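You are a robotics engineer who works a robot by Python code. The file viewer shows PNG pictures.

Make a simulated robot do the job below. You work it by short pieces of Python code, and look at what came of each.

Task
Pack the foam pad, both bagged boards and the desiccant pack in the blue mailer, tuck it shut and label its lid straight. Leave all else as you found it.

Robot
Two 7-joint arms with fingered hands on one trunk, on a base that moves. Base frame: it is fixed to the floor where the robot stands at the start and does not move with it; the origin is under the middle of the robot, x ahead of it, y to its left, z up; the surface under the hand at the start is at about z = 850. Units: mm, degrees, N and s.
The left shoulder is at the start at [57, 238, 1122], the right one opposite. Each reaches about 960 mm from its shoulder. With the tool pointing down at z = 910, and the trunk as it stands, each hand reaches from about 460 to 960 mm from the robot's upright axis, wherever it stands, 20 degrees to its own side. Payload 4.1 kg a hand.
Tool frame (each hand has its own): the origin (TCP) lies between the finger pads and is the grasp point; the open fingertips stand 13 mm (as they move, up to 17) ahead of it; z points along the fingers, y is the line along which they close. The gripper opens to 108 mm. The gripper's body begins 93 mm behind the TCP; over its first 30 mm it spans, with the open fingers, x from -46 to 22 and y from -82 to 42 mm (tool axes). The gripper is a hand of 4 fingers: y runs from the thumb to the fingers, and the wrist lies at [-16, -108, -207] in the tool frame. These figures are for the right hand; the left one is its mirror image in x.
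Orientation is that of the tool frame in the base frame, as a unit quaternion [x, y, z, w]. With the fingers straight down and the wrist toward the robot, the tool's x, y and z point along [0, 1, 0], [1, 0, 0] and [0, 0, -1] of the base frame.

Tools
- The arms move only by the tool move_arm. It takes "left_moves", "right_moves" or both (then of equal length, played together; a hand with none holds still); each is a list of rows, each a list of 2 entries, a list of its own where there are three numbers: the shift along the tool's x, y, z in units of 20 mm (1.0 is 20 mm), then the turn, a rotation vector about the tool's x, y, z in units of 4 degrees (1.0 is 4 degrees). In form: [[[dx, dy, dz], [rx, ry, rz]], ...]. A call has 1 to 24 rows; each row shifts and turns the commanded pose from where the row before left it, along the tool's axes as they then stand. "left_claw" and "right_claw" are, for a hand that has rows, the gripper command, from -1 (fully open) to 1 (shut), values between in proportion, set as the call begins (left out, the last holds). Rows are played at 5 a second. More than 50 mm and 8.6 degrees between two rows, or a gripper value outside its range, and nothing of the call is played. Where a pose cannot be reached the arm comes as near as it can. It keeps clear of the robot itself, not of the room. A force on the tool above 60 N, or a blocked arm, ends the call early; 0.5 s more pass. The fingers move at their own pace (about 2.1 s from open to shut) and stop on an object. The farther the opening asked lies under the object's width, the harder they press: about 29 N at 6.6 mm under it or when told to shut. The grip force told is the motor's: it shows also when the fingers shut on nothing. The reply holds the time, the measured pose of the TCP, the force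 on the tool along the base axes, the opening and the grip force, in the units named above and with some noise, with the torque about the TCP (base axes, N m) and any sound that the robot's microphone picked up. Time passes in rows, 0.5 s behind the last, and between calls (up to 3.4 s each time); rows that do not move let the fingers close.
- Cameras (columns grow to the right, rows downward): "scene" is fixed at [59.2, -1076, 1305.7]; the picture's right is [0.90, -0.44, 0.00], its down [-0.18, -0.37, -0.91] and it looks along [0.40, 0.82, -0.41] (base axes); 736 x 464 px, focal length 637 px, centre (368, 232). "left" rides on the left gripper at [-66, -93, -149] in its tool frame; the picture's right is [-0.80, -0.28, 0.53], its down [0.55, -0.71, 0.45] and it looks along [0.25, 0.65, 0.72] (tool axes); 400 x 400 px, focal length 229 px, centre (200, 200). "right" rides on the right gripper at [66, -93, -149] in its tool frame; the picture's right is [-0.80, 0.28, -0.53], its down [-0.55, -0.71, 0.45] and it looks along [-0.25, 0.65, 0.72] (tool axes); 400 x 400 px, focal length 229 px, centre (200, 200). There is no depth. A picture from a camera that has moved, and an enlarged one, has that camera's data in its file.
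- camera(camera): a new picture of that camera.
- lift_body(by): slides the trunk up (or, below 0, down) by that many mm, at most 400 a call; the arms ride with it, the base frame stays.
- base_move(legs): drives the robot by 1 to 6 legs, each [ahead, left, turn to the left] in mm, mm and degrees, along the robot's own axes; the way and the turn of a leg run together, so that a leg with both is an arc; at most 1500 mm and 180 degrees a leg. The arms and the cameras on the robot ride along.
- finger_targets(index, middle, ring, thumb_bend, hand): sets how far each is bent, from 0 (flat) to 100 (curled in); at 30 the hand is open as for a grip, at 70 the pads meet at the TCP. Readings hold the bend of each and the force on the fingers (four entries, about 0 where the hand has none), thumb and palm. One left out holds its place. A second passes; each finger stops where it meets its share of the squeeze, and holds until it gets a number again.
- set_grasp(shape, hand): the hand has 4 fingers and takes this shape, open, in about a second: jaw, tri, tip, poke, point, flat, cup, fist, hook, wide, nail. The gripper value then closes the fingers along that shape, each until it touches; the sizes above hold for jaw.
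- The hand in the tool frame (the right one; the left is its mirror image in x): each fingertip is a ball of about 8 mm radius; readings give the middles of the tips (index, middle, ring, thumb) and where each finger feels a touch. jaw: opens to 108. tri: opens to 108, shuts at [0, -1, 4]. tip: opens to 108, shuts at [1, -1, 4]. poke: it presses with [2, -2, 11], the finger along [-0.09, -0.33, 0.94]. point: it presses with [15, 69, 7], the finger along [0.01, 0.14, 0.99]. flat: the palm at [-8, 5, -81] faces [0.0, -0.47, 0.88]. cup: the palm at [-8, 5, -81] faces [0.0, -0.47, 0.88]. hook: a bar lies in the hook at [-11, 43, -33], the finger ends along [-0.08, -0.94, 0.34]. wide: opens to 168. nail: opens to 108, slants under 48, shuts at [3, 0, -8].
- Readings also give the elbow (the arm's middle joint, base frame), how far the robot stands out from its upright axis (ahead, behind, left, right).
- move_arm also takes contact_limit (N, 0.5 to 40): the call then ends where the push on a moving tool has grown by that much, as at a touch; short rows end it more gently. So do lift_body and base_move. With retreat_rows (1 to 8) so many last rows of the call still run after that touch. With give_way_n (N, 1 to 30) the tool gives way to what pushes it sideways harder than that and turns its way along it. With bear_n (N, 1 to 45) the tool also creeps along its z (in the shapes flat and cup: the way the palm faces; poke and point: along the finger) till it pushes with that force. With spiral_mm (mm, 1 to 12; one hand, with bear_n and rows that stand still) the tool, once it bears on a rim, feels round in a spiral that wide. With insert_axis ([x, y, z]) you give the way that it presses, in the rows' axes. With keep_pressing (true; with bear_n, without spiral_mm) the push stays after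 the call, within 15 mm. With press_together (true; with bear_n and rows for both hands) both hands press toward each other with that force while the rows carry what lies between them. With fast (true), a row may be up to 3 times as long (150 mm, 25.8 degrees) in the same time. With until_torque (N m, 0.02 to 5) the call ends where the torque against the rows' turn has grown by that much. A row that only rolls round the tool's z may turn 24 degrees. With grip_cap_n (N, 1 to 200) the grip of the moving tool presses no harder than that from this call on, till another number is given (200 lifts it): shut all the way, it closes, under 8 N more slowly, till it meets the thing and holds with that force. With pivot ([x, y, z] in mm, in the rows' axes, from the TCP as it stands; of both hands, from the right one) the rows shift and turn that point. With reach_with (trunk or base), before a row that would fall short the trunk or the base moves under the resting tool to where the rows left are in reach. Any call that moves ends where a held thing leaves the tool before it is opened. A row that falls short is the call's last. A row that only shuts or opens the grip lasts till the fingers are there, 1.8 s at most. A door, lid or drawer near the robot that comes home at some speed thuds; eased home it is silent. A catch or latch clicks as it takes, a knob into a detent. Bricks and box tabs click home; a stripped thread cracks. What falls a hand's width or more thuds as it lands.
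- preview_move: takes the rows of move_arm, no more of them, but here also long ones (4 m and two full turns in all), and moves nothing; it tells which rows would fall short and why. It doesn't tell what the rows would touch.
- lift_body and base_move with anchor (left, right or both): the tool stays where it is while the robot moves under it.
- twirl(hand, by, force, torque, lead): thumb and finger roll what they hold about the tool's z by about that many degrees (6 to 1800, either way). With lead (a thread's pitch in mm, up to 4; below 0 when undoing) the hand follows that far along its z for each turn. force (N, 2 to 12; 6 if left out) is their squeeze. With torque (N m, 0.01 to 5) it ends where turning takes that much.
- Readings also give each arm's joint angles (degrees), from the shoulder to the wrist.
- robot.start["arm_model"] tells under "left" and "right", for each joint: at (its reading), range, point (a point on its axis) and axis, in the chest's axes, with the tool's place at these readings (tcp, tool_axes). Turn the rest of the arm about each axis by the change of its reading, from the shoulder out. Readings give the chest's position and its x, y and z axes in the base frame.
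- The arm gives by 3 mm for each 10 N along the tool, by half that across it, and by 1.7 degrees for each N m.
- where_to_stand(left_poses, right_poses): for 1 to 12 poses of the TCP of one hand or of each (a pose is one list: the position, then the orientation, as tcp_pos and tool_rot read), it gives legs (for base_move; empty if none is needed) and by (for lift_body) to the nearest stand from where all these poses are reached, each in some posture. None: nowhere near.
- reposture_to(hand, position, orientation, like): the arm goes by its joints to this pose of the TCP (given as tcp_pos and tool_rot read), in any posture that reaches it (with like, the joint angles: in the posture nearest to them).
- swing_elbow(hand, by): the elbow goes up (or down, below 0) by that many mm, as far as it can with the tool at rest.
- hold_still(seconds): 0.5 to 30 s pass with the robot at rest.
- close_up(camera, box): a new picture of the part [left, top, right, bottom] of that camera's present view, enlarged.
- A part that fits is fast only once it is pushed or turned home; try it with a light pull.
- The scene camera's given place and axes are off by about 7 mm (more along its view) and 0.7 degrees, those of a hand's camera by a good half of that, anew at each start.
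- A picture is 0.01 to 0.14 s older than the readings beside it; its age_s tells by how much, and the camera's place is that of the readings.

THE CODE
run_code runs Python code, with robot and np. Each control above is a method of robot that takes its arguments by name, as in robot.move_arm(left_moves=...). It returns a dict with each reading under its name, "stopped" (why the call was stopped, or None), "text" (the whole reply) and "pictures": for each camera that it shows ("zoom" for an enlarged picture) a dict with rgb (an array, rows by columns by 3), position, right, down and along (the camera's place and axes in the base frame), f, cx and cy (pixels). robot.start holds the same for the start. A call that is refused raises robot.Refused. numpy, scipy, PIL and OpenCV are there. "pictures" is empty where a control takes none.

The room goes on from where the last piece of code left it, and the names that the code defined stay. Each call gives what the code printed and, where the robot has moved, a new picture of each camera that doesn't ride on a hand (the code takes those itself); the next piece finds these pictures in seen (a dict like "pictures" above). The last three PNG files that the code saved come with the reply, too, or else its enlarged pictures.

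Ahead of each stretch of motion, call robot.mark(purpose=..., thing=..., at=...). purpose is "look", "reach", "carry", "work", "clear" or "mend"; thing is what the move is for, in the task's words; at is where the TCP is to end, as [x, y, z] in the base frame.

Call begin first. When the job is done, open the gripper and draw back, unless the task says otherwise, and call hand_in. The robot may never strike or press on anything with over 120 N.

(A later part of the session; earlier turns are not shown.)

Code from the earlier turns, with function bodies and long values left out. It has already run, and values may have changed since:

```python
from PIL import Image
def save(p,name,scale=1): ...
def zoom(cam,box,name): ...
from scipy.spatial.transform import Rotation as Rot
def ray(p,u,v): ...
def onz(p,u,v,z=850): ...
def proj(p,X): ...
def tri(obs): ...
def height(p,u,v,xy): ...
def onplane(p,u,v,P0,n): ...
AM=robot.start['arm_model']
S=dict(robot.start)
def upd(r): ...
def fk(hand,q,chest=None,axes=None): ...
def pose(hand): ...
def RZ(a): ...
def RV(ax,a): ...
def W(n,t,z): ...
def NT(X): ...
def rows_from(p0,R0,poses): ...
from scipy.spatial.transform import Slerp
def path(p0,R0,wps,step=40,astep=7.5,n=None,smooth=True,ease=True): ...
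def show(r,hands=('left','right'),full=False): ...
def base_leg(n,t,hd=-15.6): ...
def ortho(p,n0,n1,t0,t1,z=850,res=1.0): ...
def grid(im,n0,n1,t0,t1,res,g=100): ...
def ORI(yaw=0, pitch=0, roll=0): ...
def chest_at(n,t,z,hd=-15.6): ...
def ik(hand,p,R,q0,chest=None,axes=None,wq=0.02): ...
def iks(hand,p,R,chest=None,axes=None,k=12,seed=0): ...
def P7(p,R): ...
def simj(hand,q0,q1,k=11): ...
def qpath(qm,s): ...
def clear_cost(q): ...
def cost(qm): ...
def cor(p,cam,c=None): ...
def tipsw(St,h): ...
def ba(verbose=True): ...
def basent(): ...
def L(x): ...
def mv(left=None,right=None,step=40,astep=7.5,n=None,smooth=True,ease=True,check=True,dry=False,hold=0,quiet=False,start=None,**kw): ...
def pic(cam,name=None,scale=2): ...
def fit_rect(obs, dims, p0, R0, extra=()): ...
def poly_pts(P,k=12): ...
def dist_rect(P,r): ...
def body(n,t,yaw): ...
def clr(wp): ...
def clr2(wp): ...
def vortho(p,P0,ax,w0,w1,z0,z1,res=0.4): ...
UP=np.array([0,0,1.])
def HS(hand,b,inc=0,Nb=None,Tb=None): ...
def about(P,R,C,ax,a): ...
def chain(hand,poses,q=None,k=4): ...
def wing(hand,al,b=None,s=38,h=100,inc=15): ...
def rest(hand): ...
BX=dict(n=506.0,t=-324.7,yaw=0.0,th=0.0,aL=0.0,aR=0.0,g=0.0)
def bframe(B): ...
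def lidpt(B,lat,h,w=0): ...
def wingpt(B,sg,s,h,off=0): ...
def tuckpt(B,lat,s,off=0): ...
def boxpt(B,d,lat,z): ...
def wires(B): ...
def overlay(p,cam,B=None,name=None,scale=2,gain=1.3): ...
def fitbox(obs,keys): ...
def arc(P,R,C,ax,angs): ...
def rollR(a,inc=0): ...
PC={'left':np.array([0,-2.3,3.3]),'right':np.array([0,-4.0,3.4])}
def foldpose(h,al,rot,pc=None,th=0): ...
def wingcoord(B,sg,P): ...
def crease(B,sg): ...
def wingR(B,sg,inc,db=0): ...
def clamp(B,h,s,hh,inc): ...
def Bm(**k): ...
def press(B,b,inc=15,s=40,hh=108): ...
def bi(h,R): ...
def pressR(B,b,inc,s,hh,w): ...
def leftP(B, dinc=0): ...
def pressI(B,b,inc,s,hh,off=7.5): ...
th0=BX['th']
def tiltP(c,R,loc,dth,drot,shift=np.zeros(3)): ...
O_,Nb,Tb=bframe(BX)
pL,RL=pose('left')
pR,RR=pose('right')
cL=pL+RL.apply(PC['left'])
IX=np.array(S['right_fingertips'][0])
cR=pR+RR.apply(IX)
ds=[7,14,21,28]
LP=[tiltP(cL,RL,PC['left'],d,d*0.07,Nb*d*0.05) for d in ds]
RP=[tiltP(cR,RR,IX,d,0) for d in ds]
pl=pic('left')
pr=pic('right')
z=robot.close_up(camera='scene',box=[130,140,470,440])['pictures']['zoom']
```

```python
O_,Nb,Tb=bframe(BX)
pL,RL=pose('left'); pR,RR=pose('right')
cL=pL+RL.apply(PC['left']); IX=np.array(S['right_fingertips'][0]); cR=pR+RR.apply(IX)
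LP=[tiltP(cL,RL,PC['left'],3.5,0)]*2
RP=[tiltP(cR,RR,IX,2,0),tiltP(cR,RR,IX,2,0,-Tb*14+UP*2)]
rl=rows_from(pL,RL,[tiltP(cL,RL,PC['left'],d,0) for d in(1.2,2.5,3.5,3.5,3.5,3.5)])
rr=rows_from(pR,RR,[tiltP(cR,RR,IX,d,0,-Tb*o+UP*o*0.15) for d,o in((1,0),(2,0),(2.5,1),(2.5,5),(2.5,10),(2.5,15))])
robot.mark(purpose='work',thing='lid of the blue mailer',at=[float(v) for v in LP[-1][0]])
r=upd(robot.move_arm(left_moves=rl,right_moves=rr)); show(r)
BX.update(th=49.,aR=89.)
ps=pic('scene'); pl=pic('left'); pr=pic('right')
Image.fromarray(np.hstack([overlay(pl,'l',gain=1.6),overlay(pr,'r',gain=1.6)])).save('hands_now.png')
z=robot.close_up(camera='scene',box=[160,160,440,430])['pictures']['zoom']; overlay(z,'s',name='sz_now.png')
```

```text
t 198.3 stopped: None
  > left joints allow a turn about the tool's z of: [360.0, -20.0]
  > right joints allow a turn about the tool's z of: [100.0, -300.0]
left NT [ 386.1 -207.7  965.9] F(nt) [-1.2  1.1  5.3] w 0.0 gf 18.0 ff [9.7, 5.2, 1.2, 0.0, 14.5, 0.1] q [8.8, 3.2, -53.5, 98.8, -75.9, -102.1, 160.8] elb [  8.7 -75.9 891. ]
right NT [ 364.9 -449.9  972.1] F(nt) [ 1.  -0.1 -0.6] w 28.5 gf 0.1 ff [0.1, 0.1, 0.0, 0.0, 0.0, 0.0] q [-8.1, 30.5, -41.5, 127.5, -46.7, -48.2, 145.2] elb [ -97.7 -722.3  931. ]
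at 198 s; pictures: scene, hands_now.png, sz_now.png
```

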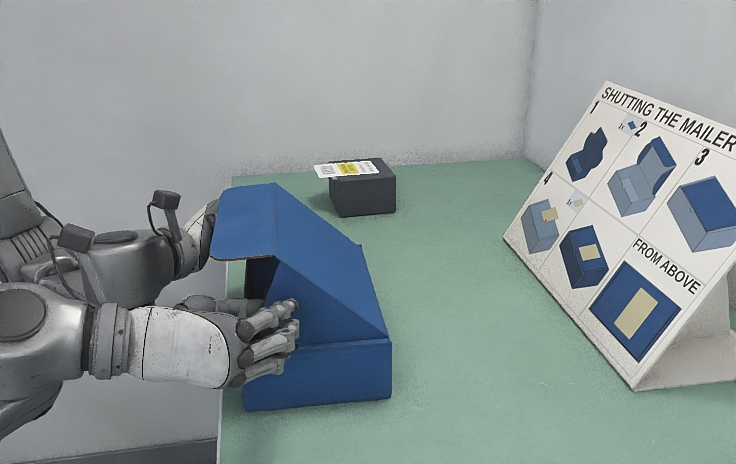

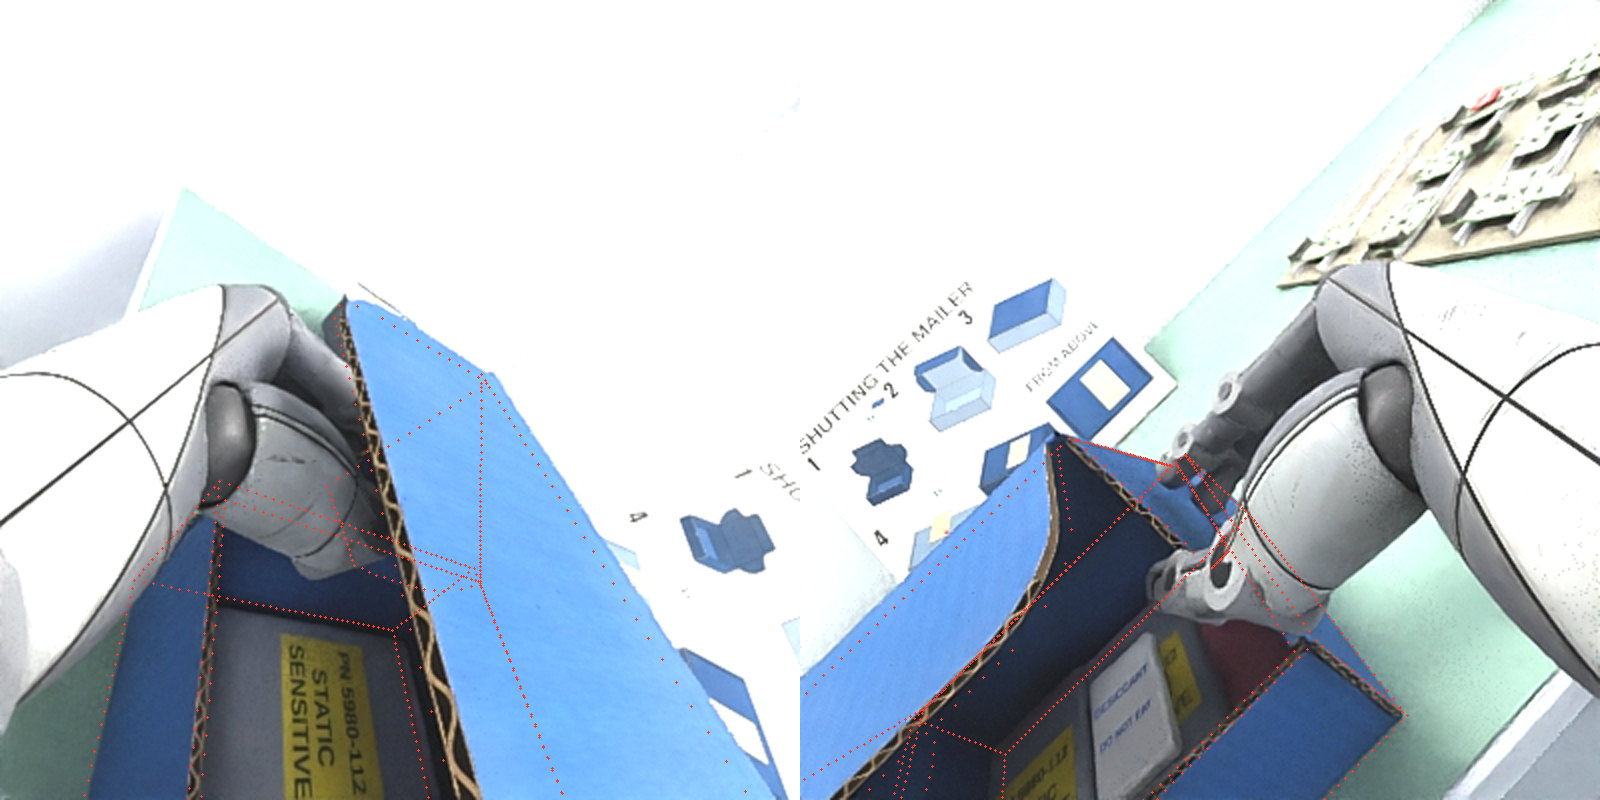

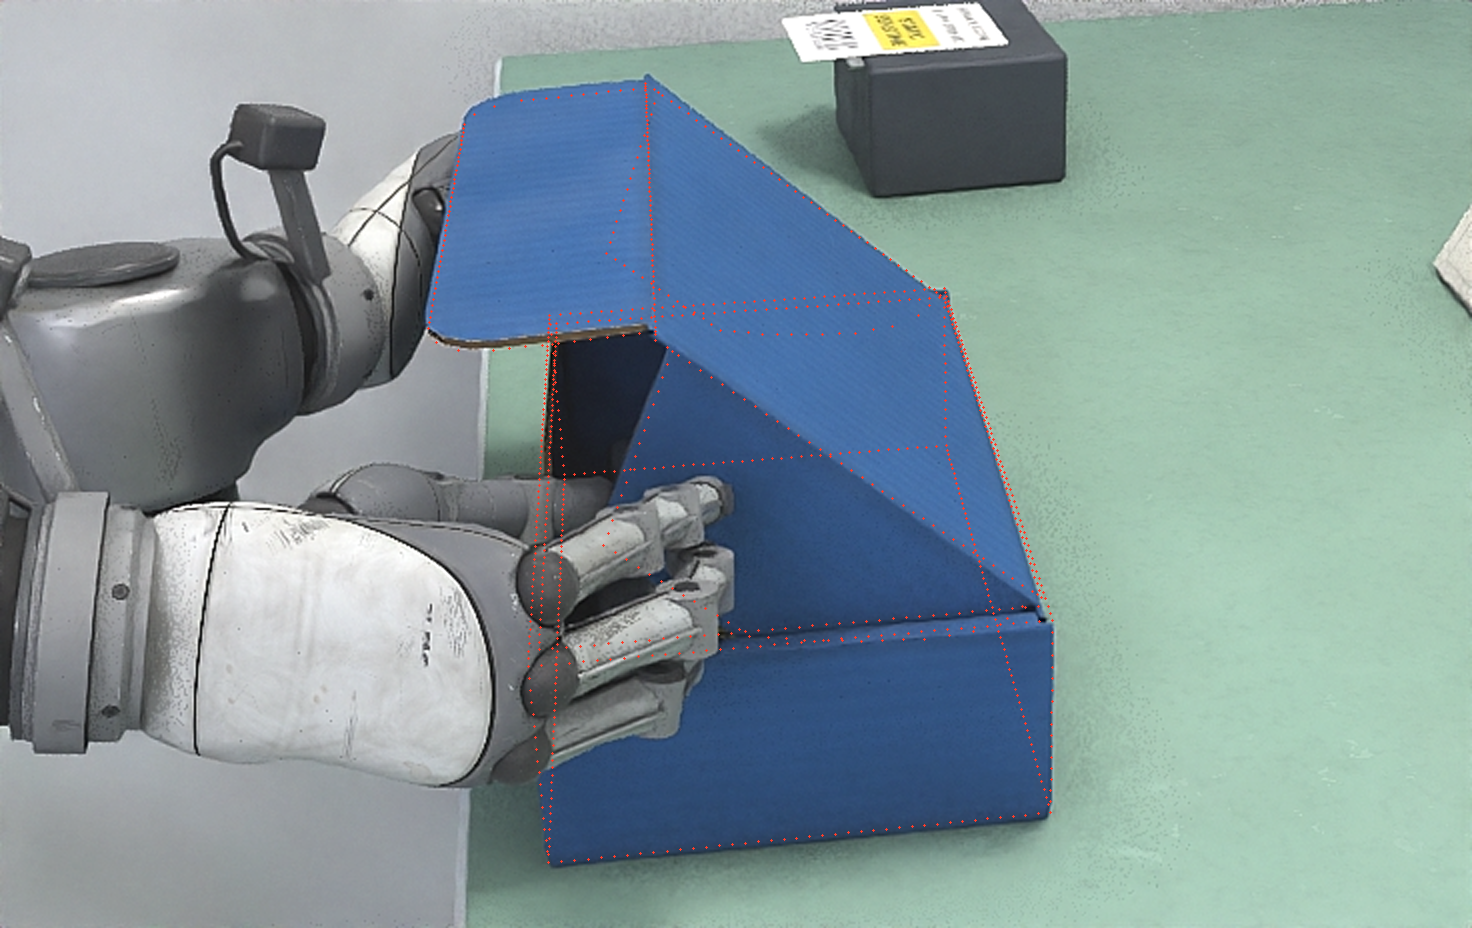

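```python
BX.update(n=479.5)
O_,Nb,Tb=bframe(BX)
def BC(P): v=np.array(P)-O_; return np.array([-v@Nb,v@Tb,v[...,2]+926]).T.round(1)
def cornerR(a,tl=15,b=0):
    a=np.radians(a); x=Nb*np.sin(a)+UP*np.cos(a); y=Nb*np.cos(a)-UP*np.sin(a)
    return RZ(b)*Rot.from_matrix(np.array([x,y,Tb]).T)*Rot.from_euler('y',-tl,degrees=True)
def tipsW(w,h='right'):
    f=w/108; t=np.array([[9,8+53*f,4],[-10,8+54*f,4],[-28,8+54*f,0],[1-8*f,-9-52*f,3]],float); t[:,2]+=4*4*f*(1-f)
    if h=='left': t[:,0]*=-1
    return t
for a in (36,38,40,42):
    R=cornerR(a); tp=R.apply(tipsW(80)); P=boxpt(BX,-10,-66,899)-tp[2]
    print(a,BC(P),[BC(P+t_) for t_ in tp])
    th=P+tp[3]; print('  thumb h,w',(th-O_)@(lidpt(BX,0,1)-O_),(th-O_)@(lidpt(BX,0,0,1)-O_))
R=cornerR(40); P=boxpt(BX,-10,-66,899)-R.apply(tipsW(80)[2])
chain('right',[('out',boxpt(BX,95,-190,985),HS('right',65,15,Nb,Tb)),('pre',P-Tb*90+UP*15,R),('corner',P,R)])
def Lpose(B,p,s,w,lat=-30):
    R=RZ(B['yaw'])*ORI(0,p); return tuckpt(B,lat,s,9.5)-R.apply(tipsW(w,'left')[3]),R
pL,RL=pose('left')
q=chain('left',[('back',pL-Nb*110+UP*10,RL),('up',boxpt(BX,200,60,1070),RZ(-30)*ORI(0,45)),('t45',*Lpose(Bm(th=52,g=45),22,44,45)),('t105',*Lpose(Bm(th=52,g=105),22,44,45)),('in',*Lpose(Bm(th=69,g=105),39,44,45))])
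```

```text
36 [ 12.5 -61.7 949.7] [array([-29.8, -52.6, 927.5]), array([-19.6, -57.5, 912.2]), array([-10., -66., 899.]), array([ 54.6, -57.1, 972.5])]
  thumb h,w 71.76919303821963 0.7120261949367555
38 [ 10.7 -61.7 950.5] [array([-30.8, -52.6, 926.8]), array([-20.1, -57.5, 911.9]), array([-10., -66., 899.]), array([ 52. , -57.1, 974.8])]
  thumb h,w 71.25274312874562 -2.666284940691562
40 [  8.9 -61.7 951.2] [array([-31.7, -52.6, 926.1]), array([-20.5, -57.5, 911.5]), array([-10., -66., 899.]), array([ 49.3, -57.1, 976.9])]
  thumb h,w 70.61870646826448 -6.0245142585421485
42 [  7.  -61.7 951.8] [array([-32.7, -52.6, 925.3]), array([-20.9, -57.5, 911.2]), array([-10., -66., 899.]), array([ 46.6, -57.1, 978.9])]
  thumb h,w 69.86785553278129 -9.358570273487011
r out [ -7  52 -32 124 -30 -19 151] 0.0 elb [ -85. -836. 1016.] wr [ 187. -641. 1023.]
r pre [ 61  70 -99 103  15  13 170] 0.0 elb [ 171. -856. 1242.] wr [ 398. -676. 1065.]
r corner [ 59  61 -95 105  16   2 170] 0.0 elb [ 207. -819. 1201.] wr [ 402. -586. 1050.]
l back [  -2    6  -63  110  -85 -108  158] 0.0 elb [-63. -55. 883.] wr [  82. -332.  996.]
l up [  83   46 -140  142  -55  -98  129] 28.5 elb [ 296.  103. 1269.] wr [ 111. -116. 1100.]
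l t45 [  7 -21 -50 124 -48 -92  23] 0.0 elb [  -8. -229.  923.] wr [ 162. -327. 1193.]
l t105 [  5 -17 -48 120 -46 -85  28] 0.0 elb [ -15. -205.  912.] wr [ 181. -328. 1152.]
l in [ -3  -3 -56 115 -62 -64  51] 0.0 elb [ -68. -117.  886.] wr [ 128. -326. 1055.]
at 198 s; pictures: none, as the robot has not moved
```

```python
pR,RR=pose('right')
def cornerPose(a,tl,b,lat=-66,w=80,zf=899):
    R=cornerR(a,tl,b); return boxpt(BX,-10,lat,zf)-R.apply(tipsW(w)[2]),R
def rpath(P,R):
    Rm=Slerp([0,1],Rot.concatenate([RR,R]))
    return [(pR-Tb*45+UP*8,Rm(0.1)),(boxpt(BX,60,-200,980),Rm(0.6)),(P-Tb*95+UP*12+Nb*6,R),(P+UP*8+Nb*5,R)]
for a,tl,b in((41,15,0),(41,0,0),(41,15,-15),(41,30,0)):
    P,R=cornerPose(a,tl,b); print(a,tl,b); mv(right=rpath(P,R),dry=True)
def allik(hand,P,R,dz=0,n=40,seed=0):
    rng=np.random.default_rng(seed); lo,hi=np.array(AM[hand]['range']).T; out=[]
    ch=np.array(S['chest position'])+UP*dz
    for i in range(n):
        q,e=ik(hand,P,R,rng.uniform(lo,hi)*[.5,.5,.6,1,1,1,1],chest=ch)
        if e<1: out.append((NT(fk(hand,q,ch)[2][3]).round(),q.round()))
    out.sort(key=lambda x:x[0][2])
    for e,q in out[::max(1,len(out)//10)]: print('  elb',e,'q',q.astype(int))
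P,R=cornerPose(41,15,0); allik('right',P,R)
```

```text
41 15 0
12 rows every row is in reach
right fingertips at the last pose, as now bent (base frame): [[363.0, -494.0, 963.0], [349.0, -496.0, 950.0], [336.0, -500.0, 939.0], [324.0, -487.0, 980.0]]
41 0 0
12 rows every row is in reach
right fingertips at the last pose, as now bent (base frame): [[361.0, -504.0, 965.0], [348.0, -500.0, 951.0], [335.0, -500.0, 938.0], [322.0, -493.0, 981.0]]
41 15 -15
11 rows every row is in reach
right fingertips at the last pose, as now bent (base frame): [[367.0, -493.0, 963.0], [353.0, -491.0, 950.0], [339.0, -492.0, 938.0], [331.0, -476.0, 980.0]]
41 30 0
13 rows every row is in reach
right fingertips at the last pose, as now bent (base frame): [[363.0, -484.0, 960.0], [349.0, -491.0, 948.0], [336.0, -500.0, 939.0], [324.0, -481.0, 978.0]]
  elb [  88. -593.  918.] q [ 18   9  -2 109  54 -86  78]
  elb [  99. -647.  934.] q [  20   17    0   88 -114   77 -119]
  elb [ 131. -414.  962.] q [  32  -21   52   95 -157  110 -151]
  elb [ 109. -712.  966.] q [  22   29  -14   88 -103   64 -115]
  elb [ 112. -722.  974.] q [  23   31  -17   88 -101   62 -114]
  elb [ 116. -768. 1010.] q [ 25  40 -32 111  69 -51  96]
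  elb [ 166. -823. 1125.] q [ 42  57 -62 112  72 -25 109]
  elb [ 193. -819. 1164.] q [  52   59  -81   93  -41   15 -136]
  elb [ 210. -818. 1206.] q [ 61  61 -96 104  17   2 170]
  elb [ 272. -333. 1224.] q [  93  -21  129   93  -35 -103   -9]
  elb [ 297. -366. 1277.] q [100 -12 145  91 -47 -95 -19]
  elb [ 264. -767. 1297.] q [  82   56 -108   97 -162   -9    6]
at 198 s; pictures: scene
```

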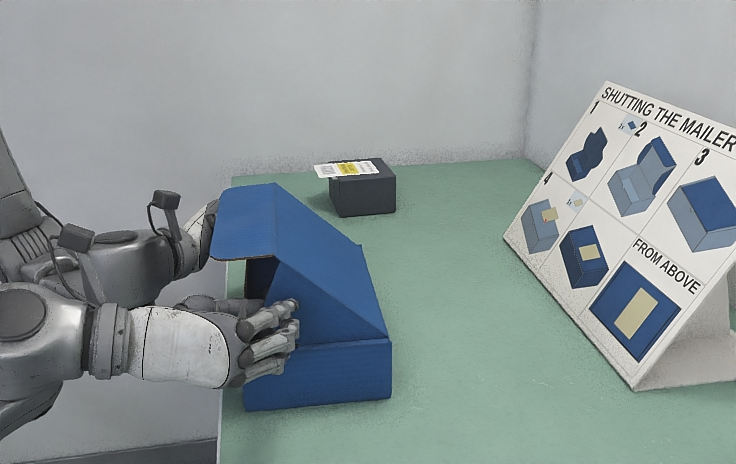

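```python
pL,RL=pose('left')
def Lpose(B,p,s,w,lat=-5,off=9.5,yaw=0):
    R=RZ(B['yaw']+yaw)*ORI(0,p); return tuckpt(B,lat,s,off)-R.apply(tipsW(w,'left')[3]),R
P0,R0=Lpose(Bm(th=49,g=44),22,44,48,off=25)
sl=Slerp([0,1],Rot.concatenate([RL,R0])); print(np.degrees((RL.inv()*R0).magnitude()))
Lp=[(pL-Nb*58+UP*4+Tb*4,RL),(pL-Nb*68+UP*14+Tb*55,sl(0.08)),(boxpt(BX,150,165,1050),sl(0.4)),(boxpt(BX,135,90,1085),sl(0.75)),(P0,R0)]
Lq=[Lpose(Bm(th=50,g=g),22,44,48) for g in(45,75,105)]+[Lpose(Bm(th=69,g=105),40,44,48)]
mv(left=Lp,dry=True)
mv(left=Lp+Lq,dry=True,step=48,astep=8.3,ease=False)
q=chain('left',[(str(i),*x) for i,x in enumerate(Lp+Lq)])
for x in Lq: print(BC(x[0]),[BC(x[0]+x[1].apply(t_)) for t_ in tipsW(48,'left')[[0,3]]])
```

```text
105.256236163234
17 rows every row is in reach
left fingertips at the last pose, as now bent (base frame): [[251.0, -417.0, 1064.0], [256.0, -401.0, 1064.0], [260.0, -382.0, 1068.0], [240.0, -406.0, 1061.0]]
21 rows every row is in reach
left fingertips at the last pose, as now bent (base frame): [[248.0, -416.0, 962.0], [253.0, -400.0, 962.0], [256.0, -381.0, 966.0], [239.0, -406.0, 955.0]]
l 0 [   3    5  -58  105  -80 -105  159] 0.0 elb [-29. -60. 885.] wr [ 134. -330.  990.]
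l 1 [   1   15  -58  116  -77 -101  151] 0.0 elb [-44.   6. 891.] wr [ 116. -263. 1001.]
l 2 [  10   24  -59  136  -62 -100  111] 0.0 elb [ 21.  62. 916.] wr [ 112. -200. 1099.]
l 3 [  26   16  -58  142  -39 -111   71] 0.0 elb [129.  -1. 940.] wr [ 139. -221. 1191.]
l 4 [  29   -2  -54  131  -32 -113   43] 0.0 elb [ 130. -123.  938.] wr [ 169. -303. 1218.]
l 5 [  26   -1  -56  130  -32 -110   44] 0.0 elb [ 116. -112.  929.] wr [ 168. -303. 1199.]
l 6 [  24    1  -57  129  -33 -106   47] 0.0 elb [103. -97. 921.] wr [ 171. -303. 1176.]
l 7 [  23    3  -56  126  -32 -102   48] 0.0 elb [ 98. -86. 919.] wr [ 186. -303. 1158.]
l 8 [ 15  13 -69 120 -54 -84  67] 0.0 elb [ 49. -14. 904.] wr [ 128. -301. 1053.]
[ 133.9   -7.6 1047.8] [array([ 101.7,  -16.6, 1052.3]), array([ 161.1,   -5. , 1029.3])]
[ 130.8   -7.6 1024.7] [array([  98.5,  -16.6, 1029.2]), array([ 157.9,   -5. , 1006.2])]
[ 116.5   -7.6 1006.3] [array([  84.2,  -16.6, 1010.8]), array([143.6,  -5. , 987.8])]
[135.8  -7.6 963.7] [array([106.5, -16.6, 977.9]), array([156. ,  -5. , 937.7])]
at 198 s; pictures: scene
```

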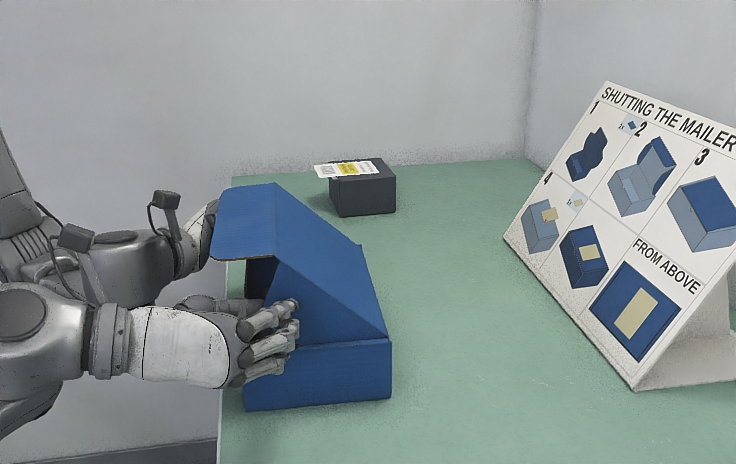

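```python
pR,RR=pose('right')
Pc,Rc=cornerPose(42,15,0)
Rm=Slerp([0,1],Rot.concatenate([RR,Rc]))
Rp=[(pR-Tb*40+UP*7+Nb*5,Rm(0.12)),(boxpt(BX,62,-188,977),Rm(0.62)),(Pc-Tb*88+UP*13+Nb*8,Rc)]
robot.mark(purpose='reach',thing='back corner of the blue mailer',at=[float(v) for v in Pc])
r=mv(right=Rp,right_claw=-0.48,step=28,astep=6.5); show(r,hands=('left',))
print(S['right_fingertips'],BC(tipsw(S,'right')))
ps=pic('scene'); pr=pic('right'); overlay(pr,'r',gain=1.3,name='hands_now.png')
z=robot.close_up(camera='scene',box=[160,140,500,450])['pictures']['zoom']; overlay(z,'s',name='sz_now.png')
```

```text
t 201.9 stopped: None
  > right joints allow a turn about the tool's z of: [20.0, -140.0]
right NT [ 471.9 -472.2  961.4] F(nt) [-0.4 -0.2 -0.6] w 83.1 gf 0.1 ff [0.0, 0.1, 0.0, 0.0, 0.1, 0.0] q [78.6, 67.5, -119.1, 108.6, 59.2, 14.7, 135.4] elb [ 205.9 -827.3 1302.8]
t 201.9 stopped: None
  > right joints allow a turn about the tool's z of: [20.0, -140.0]
left NT [ 386.8 -209.1  965.3] F(nt) [-0.8  0.1  3.7] w 0.0 gf 17.2 ff [8.8, 5.4, 1.3, 0.0, 15.2, 0.0] q [8.8, 3.2, -53.6, 98.9, -75.9, -102.1, 160.7] elb [  9.8 -74.9 892.2]
[[8.8, 47.4, 4.4], [-10.0, 48.2, 3.5], [-28.5, 47.0, 0.1], [-5.4, -48.4, 3.7]] [[ -38.3 -142.8  935.1]
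 [ -26.9 -148.5  921.2]
 [ -14.5 -156.5  909.4]
 [  41.9 -146.7  989.3]]
at 202 s; pictures: scene, hands_now.png, sz_now.png
```

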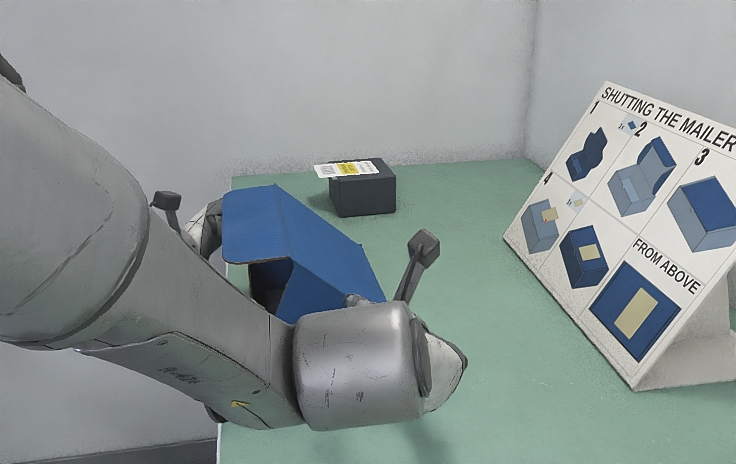

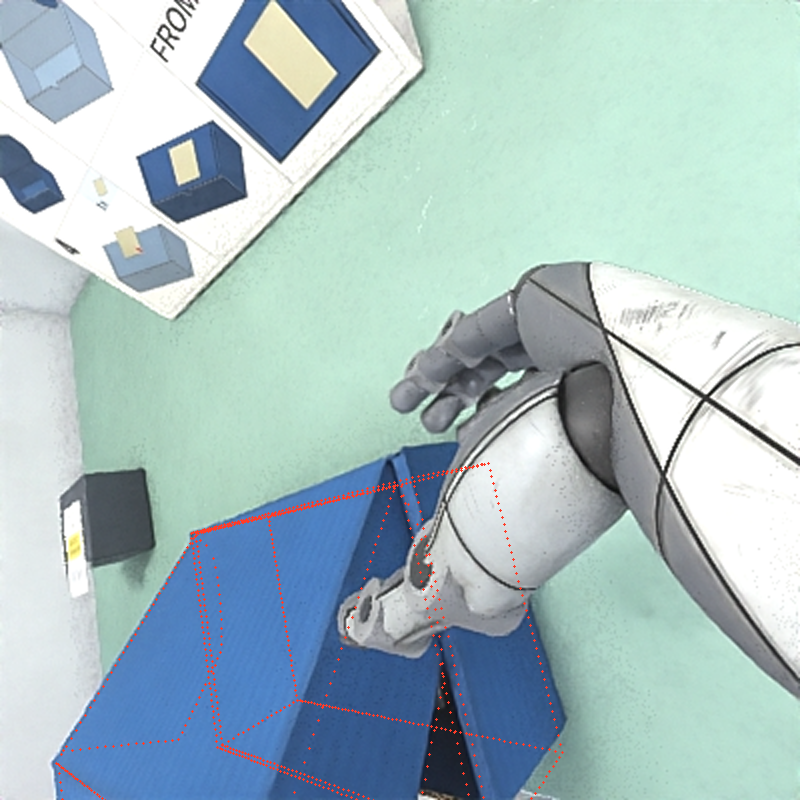

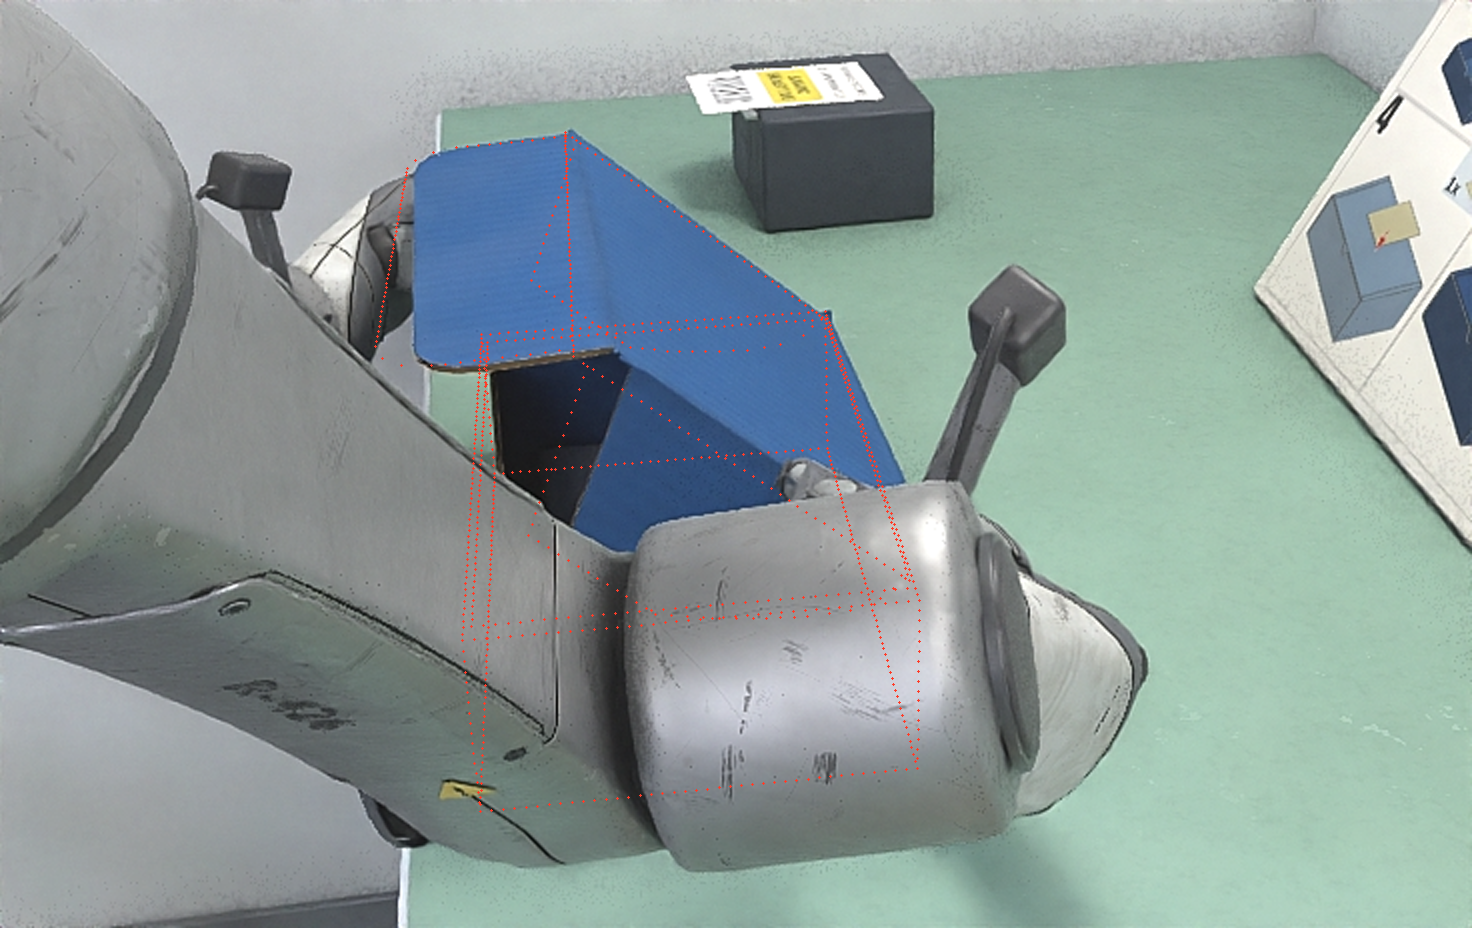

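```python
obs=[(pr,'r',191/2,534/2,lambda B:boxpt(B,-1.5,124,925)),
     (pr,'r',53/2,763/2,lambda B:lidpt(B,112.5,152,-1.5)),
     (pr,'r',401/2,449/2,lambda B:boxpt(B,-1.5,-122,925)),
     (pr,'r',566/2,718/2,lambda B:boxpt(B,159.5,-124,851)),
     (z,'s',571/2,130/2,lambda B:lidpt(B,112.5,152,-1.5)),
     (z,'s',617/2,351/2,lambda B:lidpt(B,-112.5,152)),
     (z,'s',830/2,312/2,lambda B:boxpt(B,-1.5,124,925)),
     (z,'s',420/2,358/2,lambda B:tuckpt(B,-95,65)),
     (z,'s',418/2,165/2,lambda B:tuckpt(B,92,66.5)),]
fitbox(obs,['n','t','yaw','th','g'])
O_,Nb,Tb=bframe(BX)
pL,RL=pose('left'); BX['aL']=91.
print(wingcoord(BX,1,pL+RL.apply(PC['left'])),bi('left',RL))
pl=pic('left')
Image.fromarray(np.hstack([overlay(pl,'l',gain=1.6),overlay(pr,'r',gain=1.3)])).save('hands_now.png')
overlay(z,'s',name='sz_now.png');
print(BC(tipsw(S,'right')))
```

```text
{'n': 487.2, 't': -321.3, 'yaw': 1.3, 'th': 48.4, 'aL': 97.2, 'aR': 89.0, 'g': 43.4} [-0.9 -0.4  0.1 -1.5 -0.8  0.6  0.9  3.9  0.4  0.3  1.4  1.5 -2.4 -1.1
  0.7 -0.3 -1.1  0.3]
[34.  96.2  0.5] (np.float64(-4.8), np.float64(11.8), np.float64(3.3))
[[ -21.8 -146.7  935.1]
 [ -10.1 -151.6  921.2]
 [   2.7 -158.9  909.4]
 [  58.4 -145.6  989.3]]
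at 202 s; pictures: hands_now.png, sz_now.png
```

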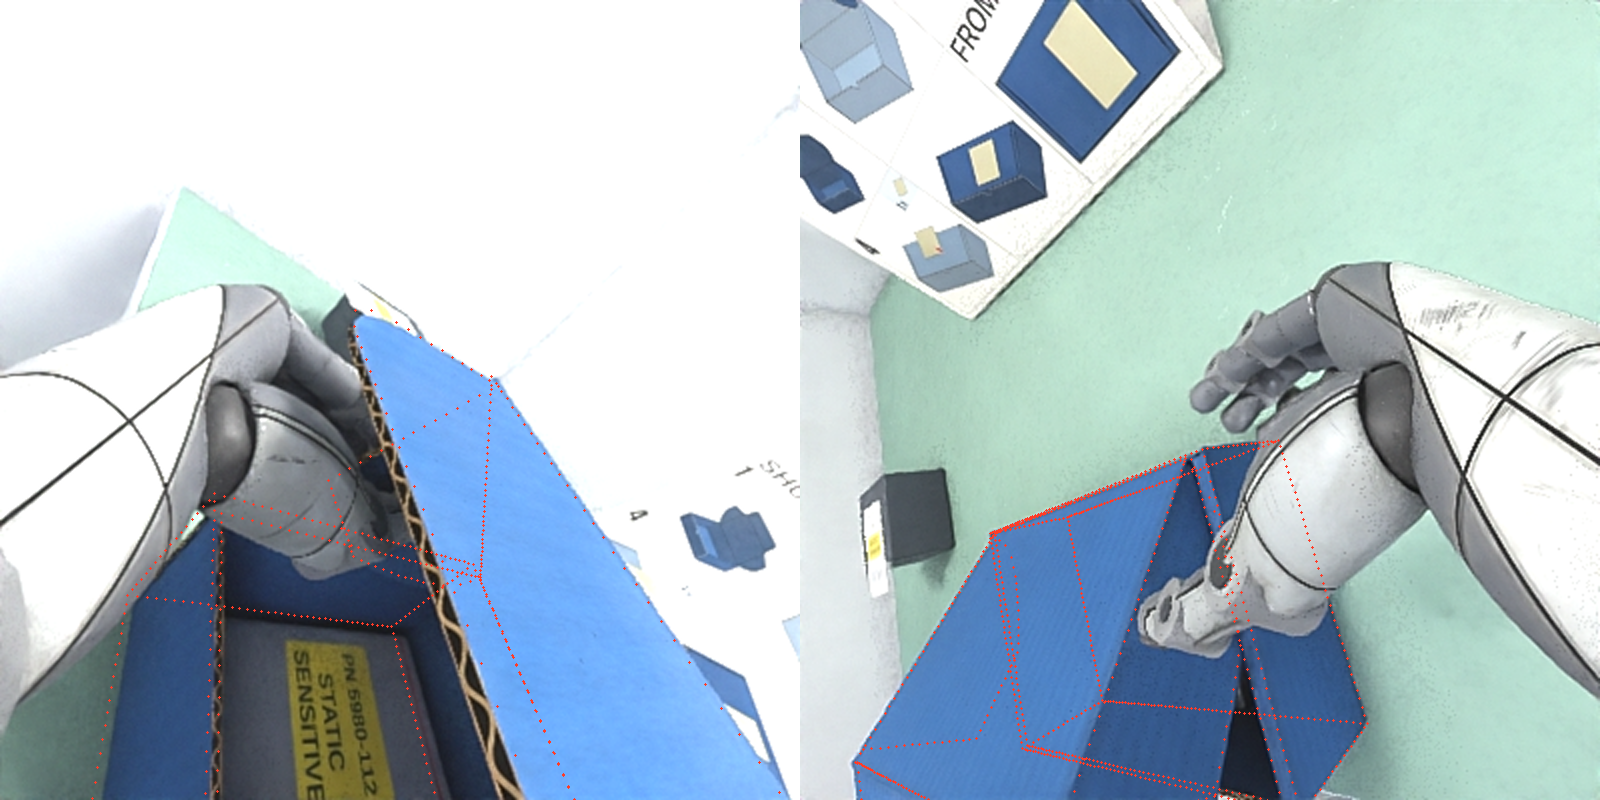

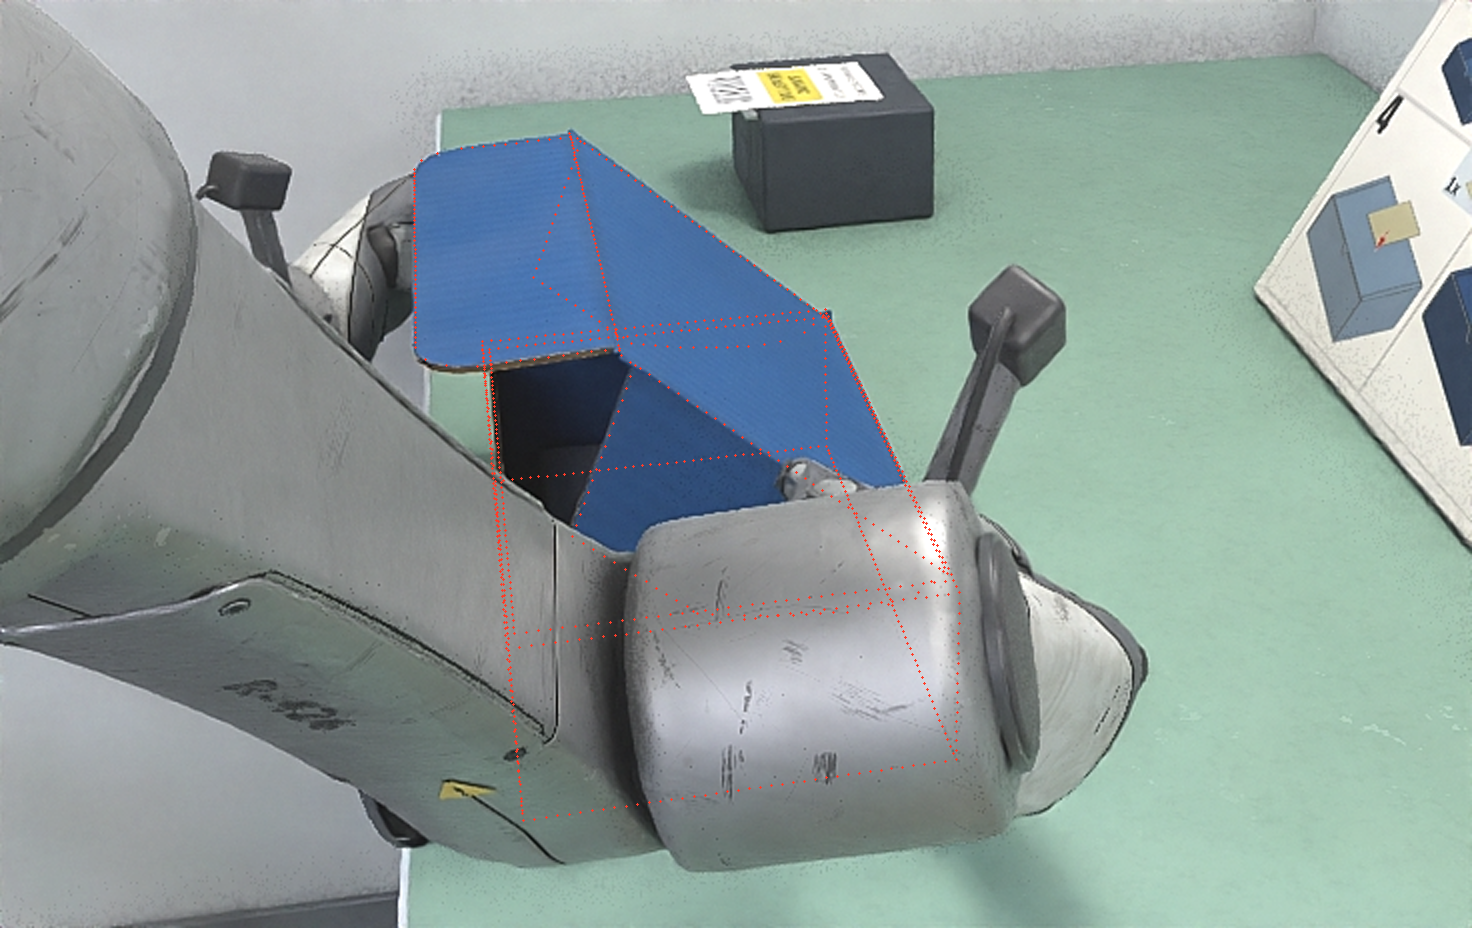

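```python
TPr=np.array(S['right_fingertips'])
def cornerPose(a,tl=15,lat=-66,zf=899,df=-11):
    R=cornerR(a,tl,0); return boxpt(BX,df,lat,zf)-R.apply(TPr[2]),R
def lidcoord(B,P):
    o=lidpt(B,0,0); return np.array([(P-o)@(lidpt(B,1,0)-o),(P-o)@(lidpt(B,0,1)-o),(P-o)@(lidpt(B,0,0,1)-o)]).round(1)
for a in(38,40,42,44,46):
    P,R=cornerPose(a); print(a,lidcoord(BX,P+R.apply(TPr[3])))
P1,R1=cornerPose(46,df=-18,lat=-140,zf=905); P2,R2=cornerPose(46,df=-15,lat=-85,zf=901); P3,R3=cornerPose(45.5,df=-12)
robot.mark(purpose='reach',thing='back corner of the blue mailer',at=[float(v) for v in P3])
r=mv(right=[(P1,R1),(P2,R2),(P3,R3)],step=20,astep=4); show(r,hands=('left',))
print(BC(tipsw(S,'right')),lidcoord(BX,tipsw(S,'right')[3]),S['right_touch'])
pr=pic('right'); overlay(pr,'r',gain=1.3,name='hands_now.png');
```

```text
38 [-56.5  70.4  -2.4]
40 [-56.5  69.8  -5.8]
42 [-56.5  69.1  -9.1]
44 [-56.5  68.3 -12.4]
46 [-56.5  67.3 -15.7]
t 203.8 stopped: None
  > right joints allow a turn about the tool's z of: [20.0, -140.0]
right NT [ 488.4 -379.6  954.1] F(nt) [ 0.8 -0.4 -0.1] w 83.1 gf 0.1 ff [0.1, 0.1, 0.1, 0.0, 0.0, 0.1] q [80.6, 55.9, -117.8, 103.9, 59.9, 12.0, 141.6] elb [ 262.3 -765.3 1286.7]
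t 203.8 stopped: None
  > right joints allow a turn about the tool's z of: [20.0, -140.0]
left NT [ 386.8 -209.1  965. ] F(nt) [-0.7  0.4  3.1] w 0.0 gf 17.8 ff [8.5, 6.2, 1.3, 0.0, 15.5, 0.0] q [8.8, 3.2, -53.6, 98.9, -76.0, -102.2, 160.6] elb [  9.8 -74.9 892.2]
[[-38.3 -51.7 925.3]
 [-26.  -57.4 912.2]
 [-13.1 -65.5 901.2]
 [ 38.3 -56.3 984.4]] [-56.3  67.4 -18.2] [[12.6, 2.9, 10.3], None, None, None]
at 204 s; pictures: scene, hands_now.png
```

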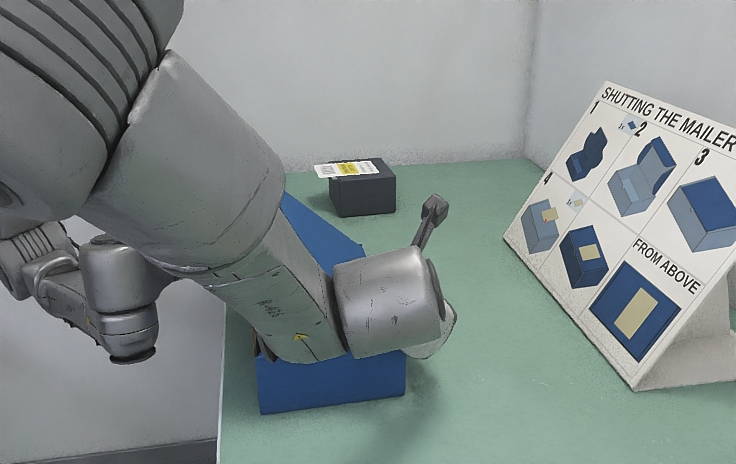

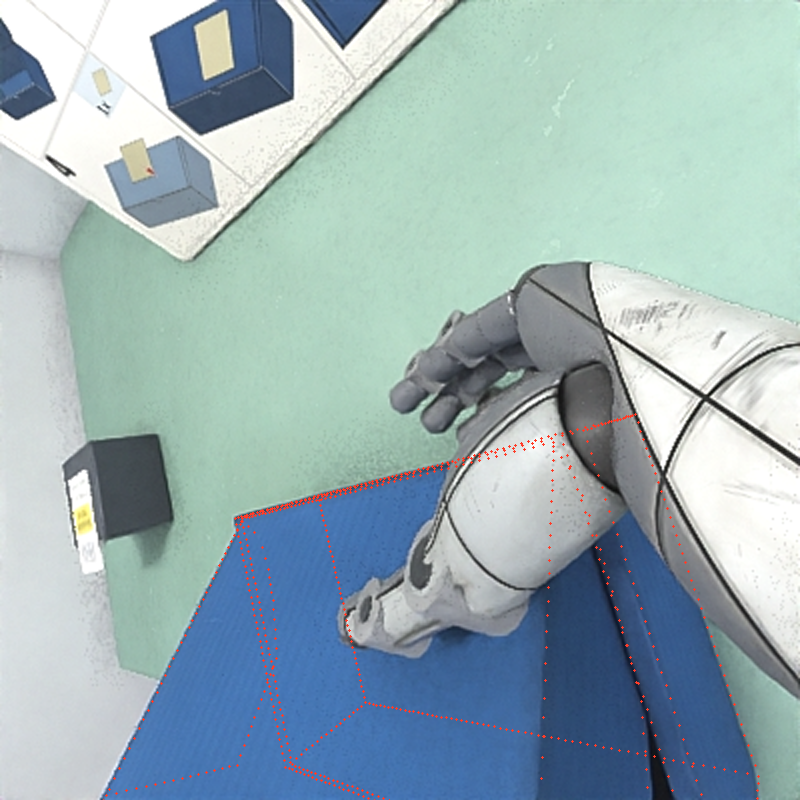

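```python
P4,R4=cornerPose(39.5,df=-10.5,zf=898)
robot.mark(purpose='work',thing='lid of the blue mailer',at=[float(v) for v in P4])
r=mv(right=[(P4,R4)],n=8,ease=False,contact_limit=1.8); show(r,hands=('left',))
print(BC(tipsw(S,'right')),lidcoord(BX,tipsw(S,'right')[3]),S['right_touch'])
pr=pic('right'); pl=pic('left')
Image.fromarray(np.hstack([overlay(pl,'l',gain=1.6),overlay(pr,'r',gain=1.3)])).save('hands_now.png')
```

```text
t 205.7 stopped: stopped in row 7 (right hand): the force on the tool changed by as much as was asked; the commanded pose now lies on the row's line, as far along as the tool got
  > right joints allow a turn about the tool's z of: [20.0, -140.0]
  > stopped in row 7 (right hand): the force on the tool changed by as much as was asked; the commanded pose now lies on the row's line, as far along as the tool got
right NT [ 483.  -380.7  950.8] F(nt) [ 1.2 -0.3  2.2] w 83.1 gf 0.0 ff [0.1, 0.0, 0.0, 0.0, 1.2, 0.1] q [72.9, 58.3, -107.3, 105.8, 59.2, 5.9, 134.3] elb [ 244.4 -792.6 1254.1]
t 205.7 stopped: stopped in row 7 (right hand): the force on the tool changed by as much as was asked; the commanded pose now lies on the row's line, as far along as the tool got
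  > right joints allow a turn about the tool's z of: [20.0, -140.0]
  > stopped in row 7 (right hand): the force on the tool changed by as much as was asked; the commanded pose now lies on the row's line, as far along as the tool got
left NT [ 386.9 -208.9  965.5] F(nt) [-0.5  0.5  0.4] w 0.0 gf 18.1 ff [8.4, 6.1, 1.2, 0.0, 15.4, 0.1] q [8.8, 3.2, -53.6, 99.0, -76.0, -102.2, 160.5] elb [  9.8 -74.9 892.2]
[[-34.9 -52.5 924.9]
 [-23.6 -58.3 911. ]
 [-11.5 -66.4 899. ]
 [ 45.9 -57.4 978.2]] [-57.4  69.   -8.6] [None, None, None, [-12.2, -51.7, 11.3]]
at 206 s; pictures: scene, hands_now.png
```

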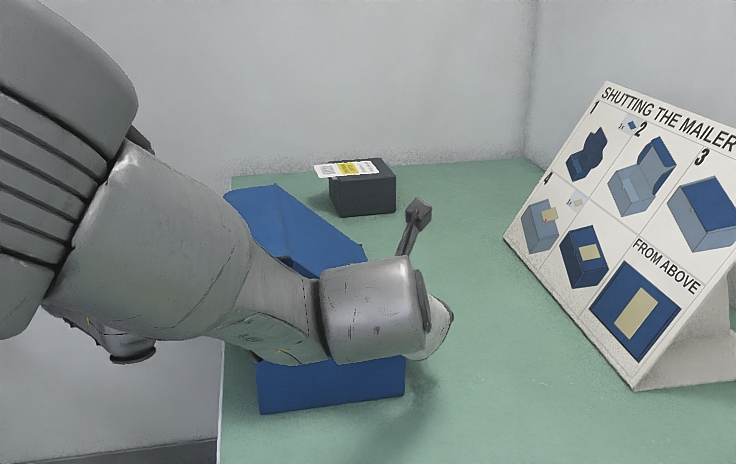

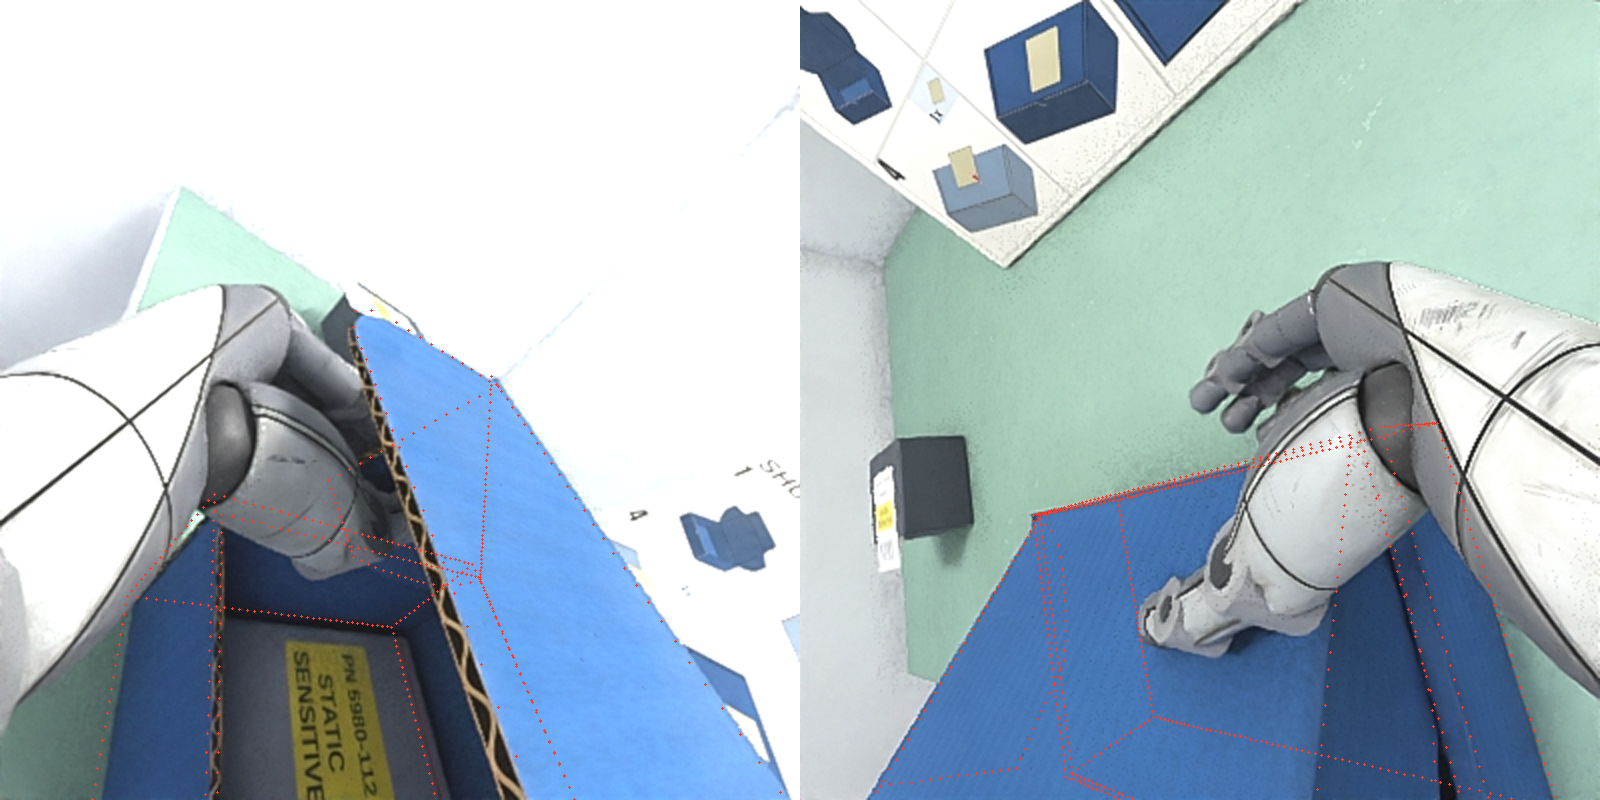

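```python
def handballs(h,w):
    ch=[]
    for x in(9,-10,-28): ch.append([(x,8+w/2,4,8),(x,20+w*.42,-18,10),(x*1.1,35+w*.28,-40,12),(x*1.2,30,-82,13)])
    ch.append([(-3,-9-w/2,3,8),(0,-22-w*.38,-25,11),(0,-38-w*.2,-55,14),(5,-50,-100,21)])
    ch.append([(-13,0,-92,30),(-13,-25,-115,38),(-16,-65,-150,40),(-16,-108,-207,62)])
    ch.append([(25,-80,-165,12),(66,-93,-149,22)])
    out=[];nm=[]
    for c,n_ in zip(ch,['index','middle','ring','thumb','palm','cam']):
        c=np.array(c,float)
        for a_,b_ in zip(c[:-1],c[1:]): out+=list(np.linspace(a_,b_,4)); nm+=[n_]*4
    out=np.array(out)
    if h=='left': out[:,0]*=-1
    return out,nm
from matplotlib.path import Path as MP
```

```text
Traceback (most recent call last):
  File "code118", line 15, in <module>
    from matplotlib.path import Path as MP
ModuleNotFoundError: No module named 'matplotlib'
at 206 s; pictures: none, as the robot has not moved
```

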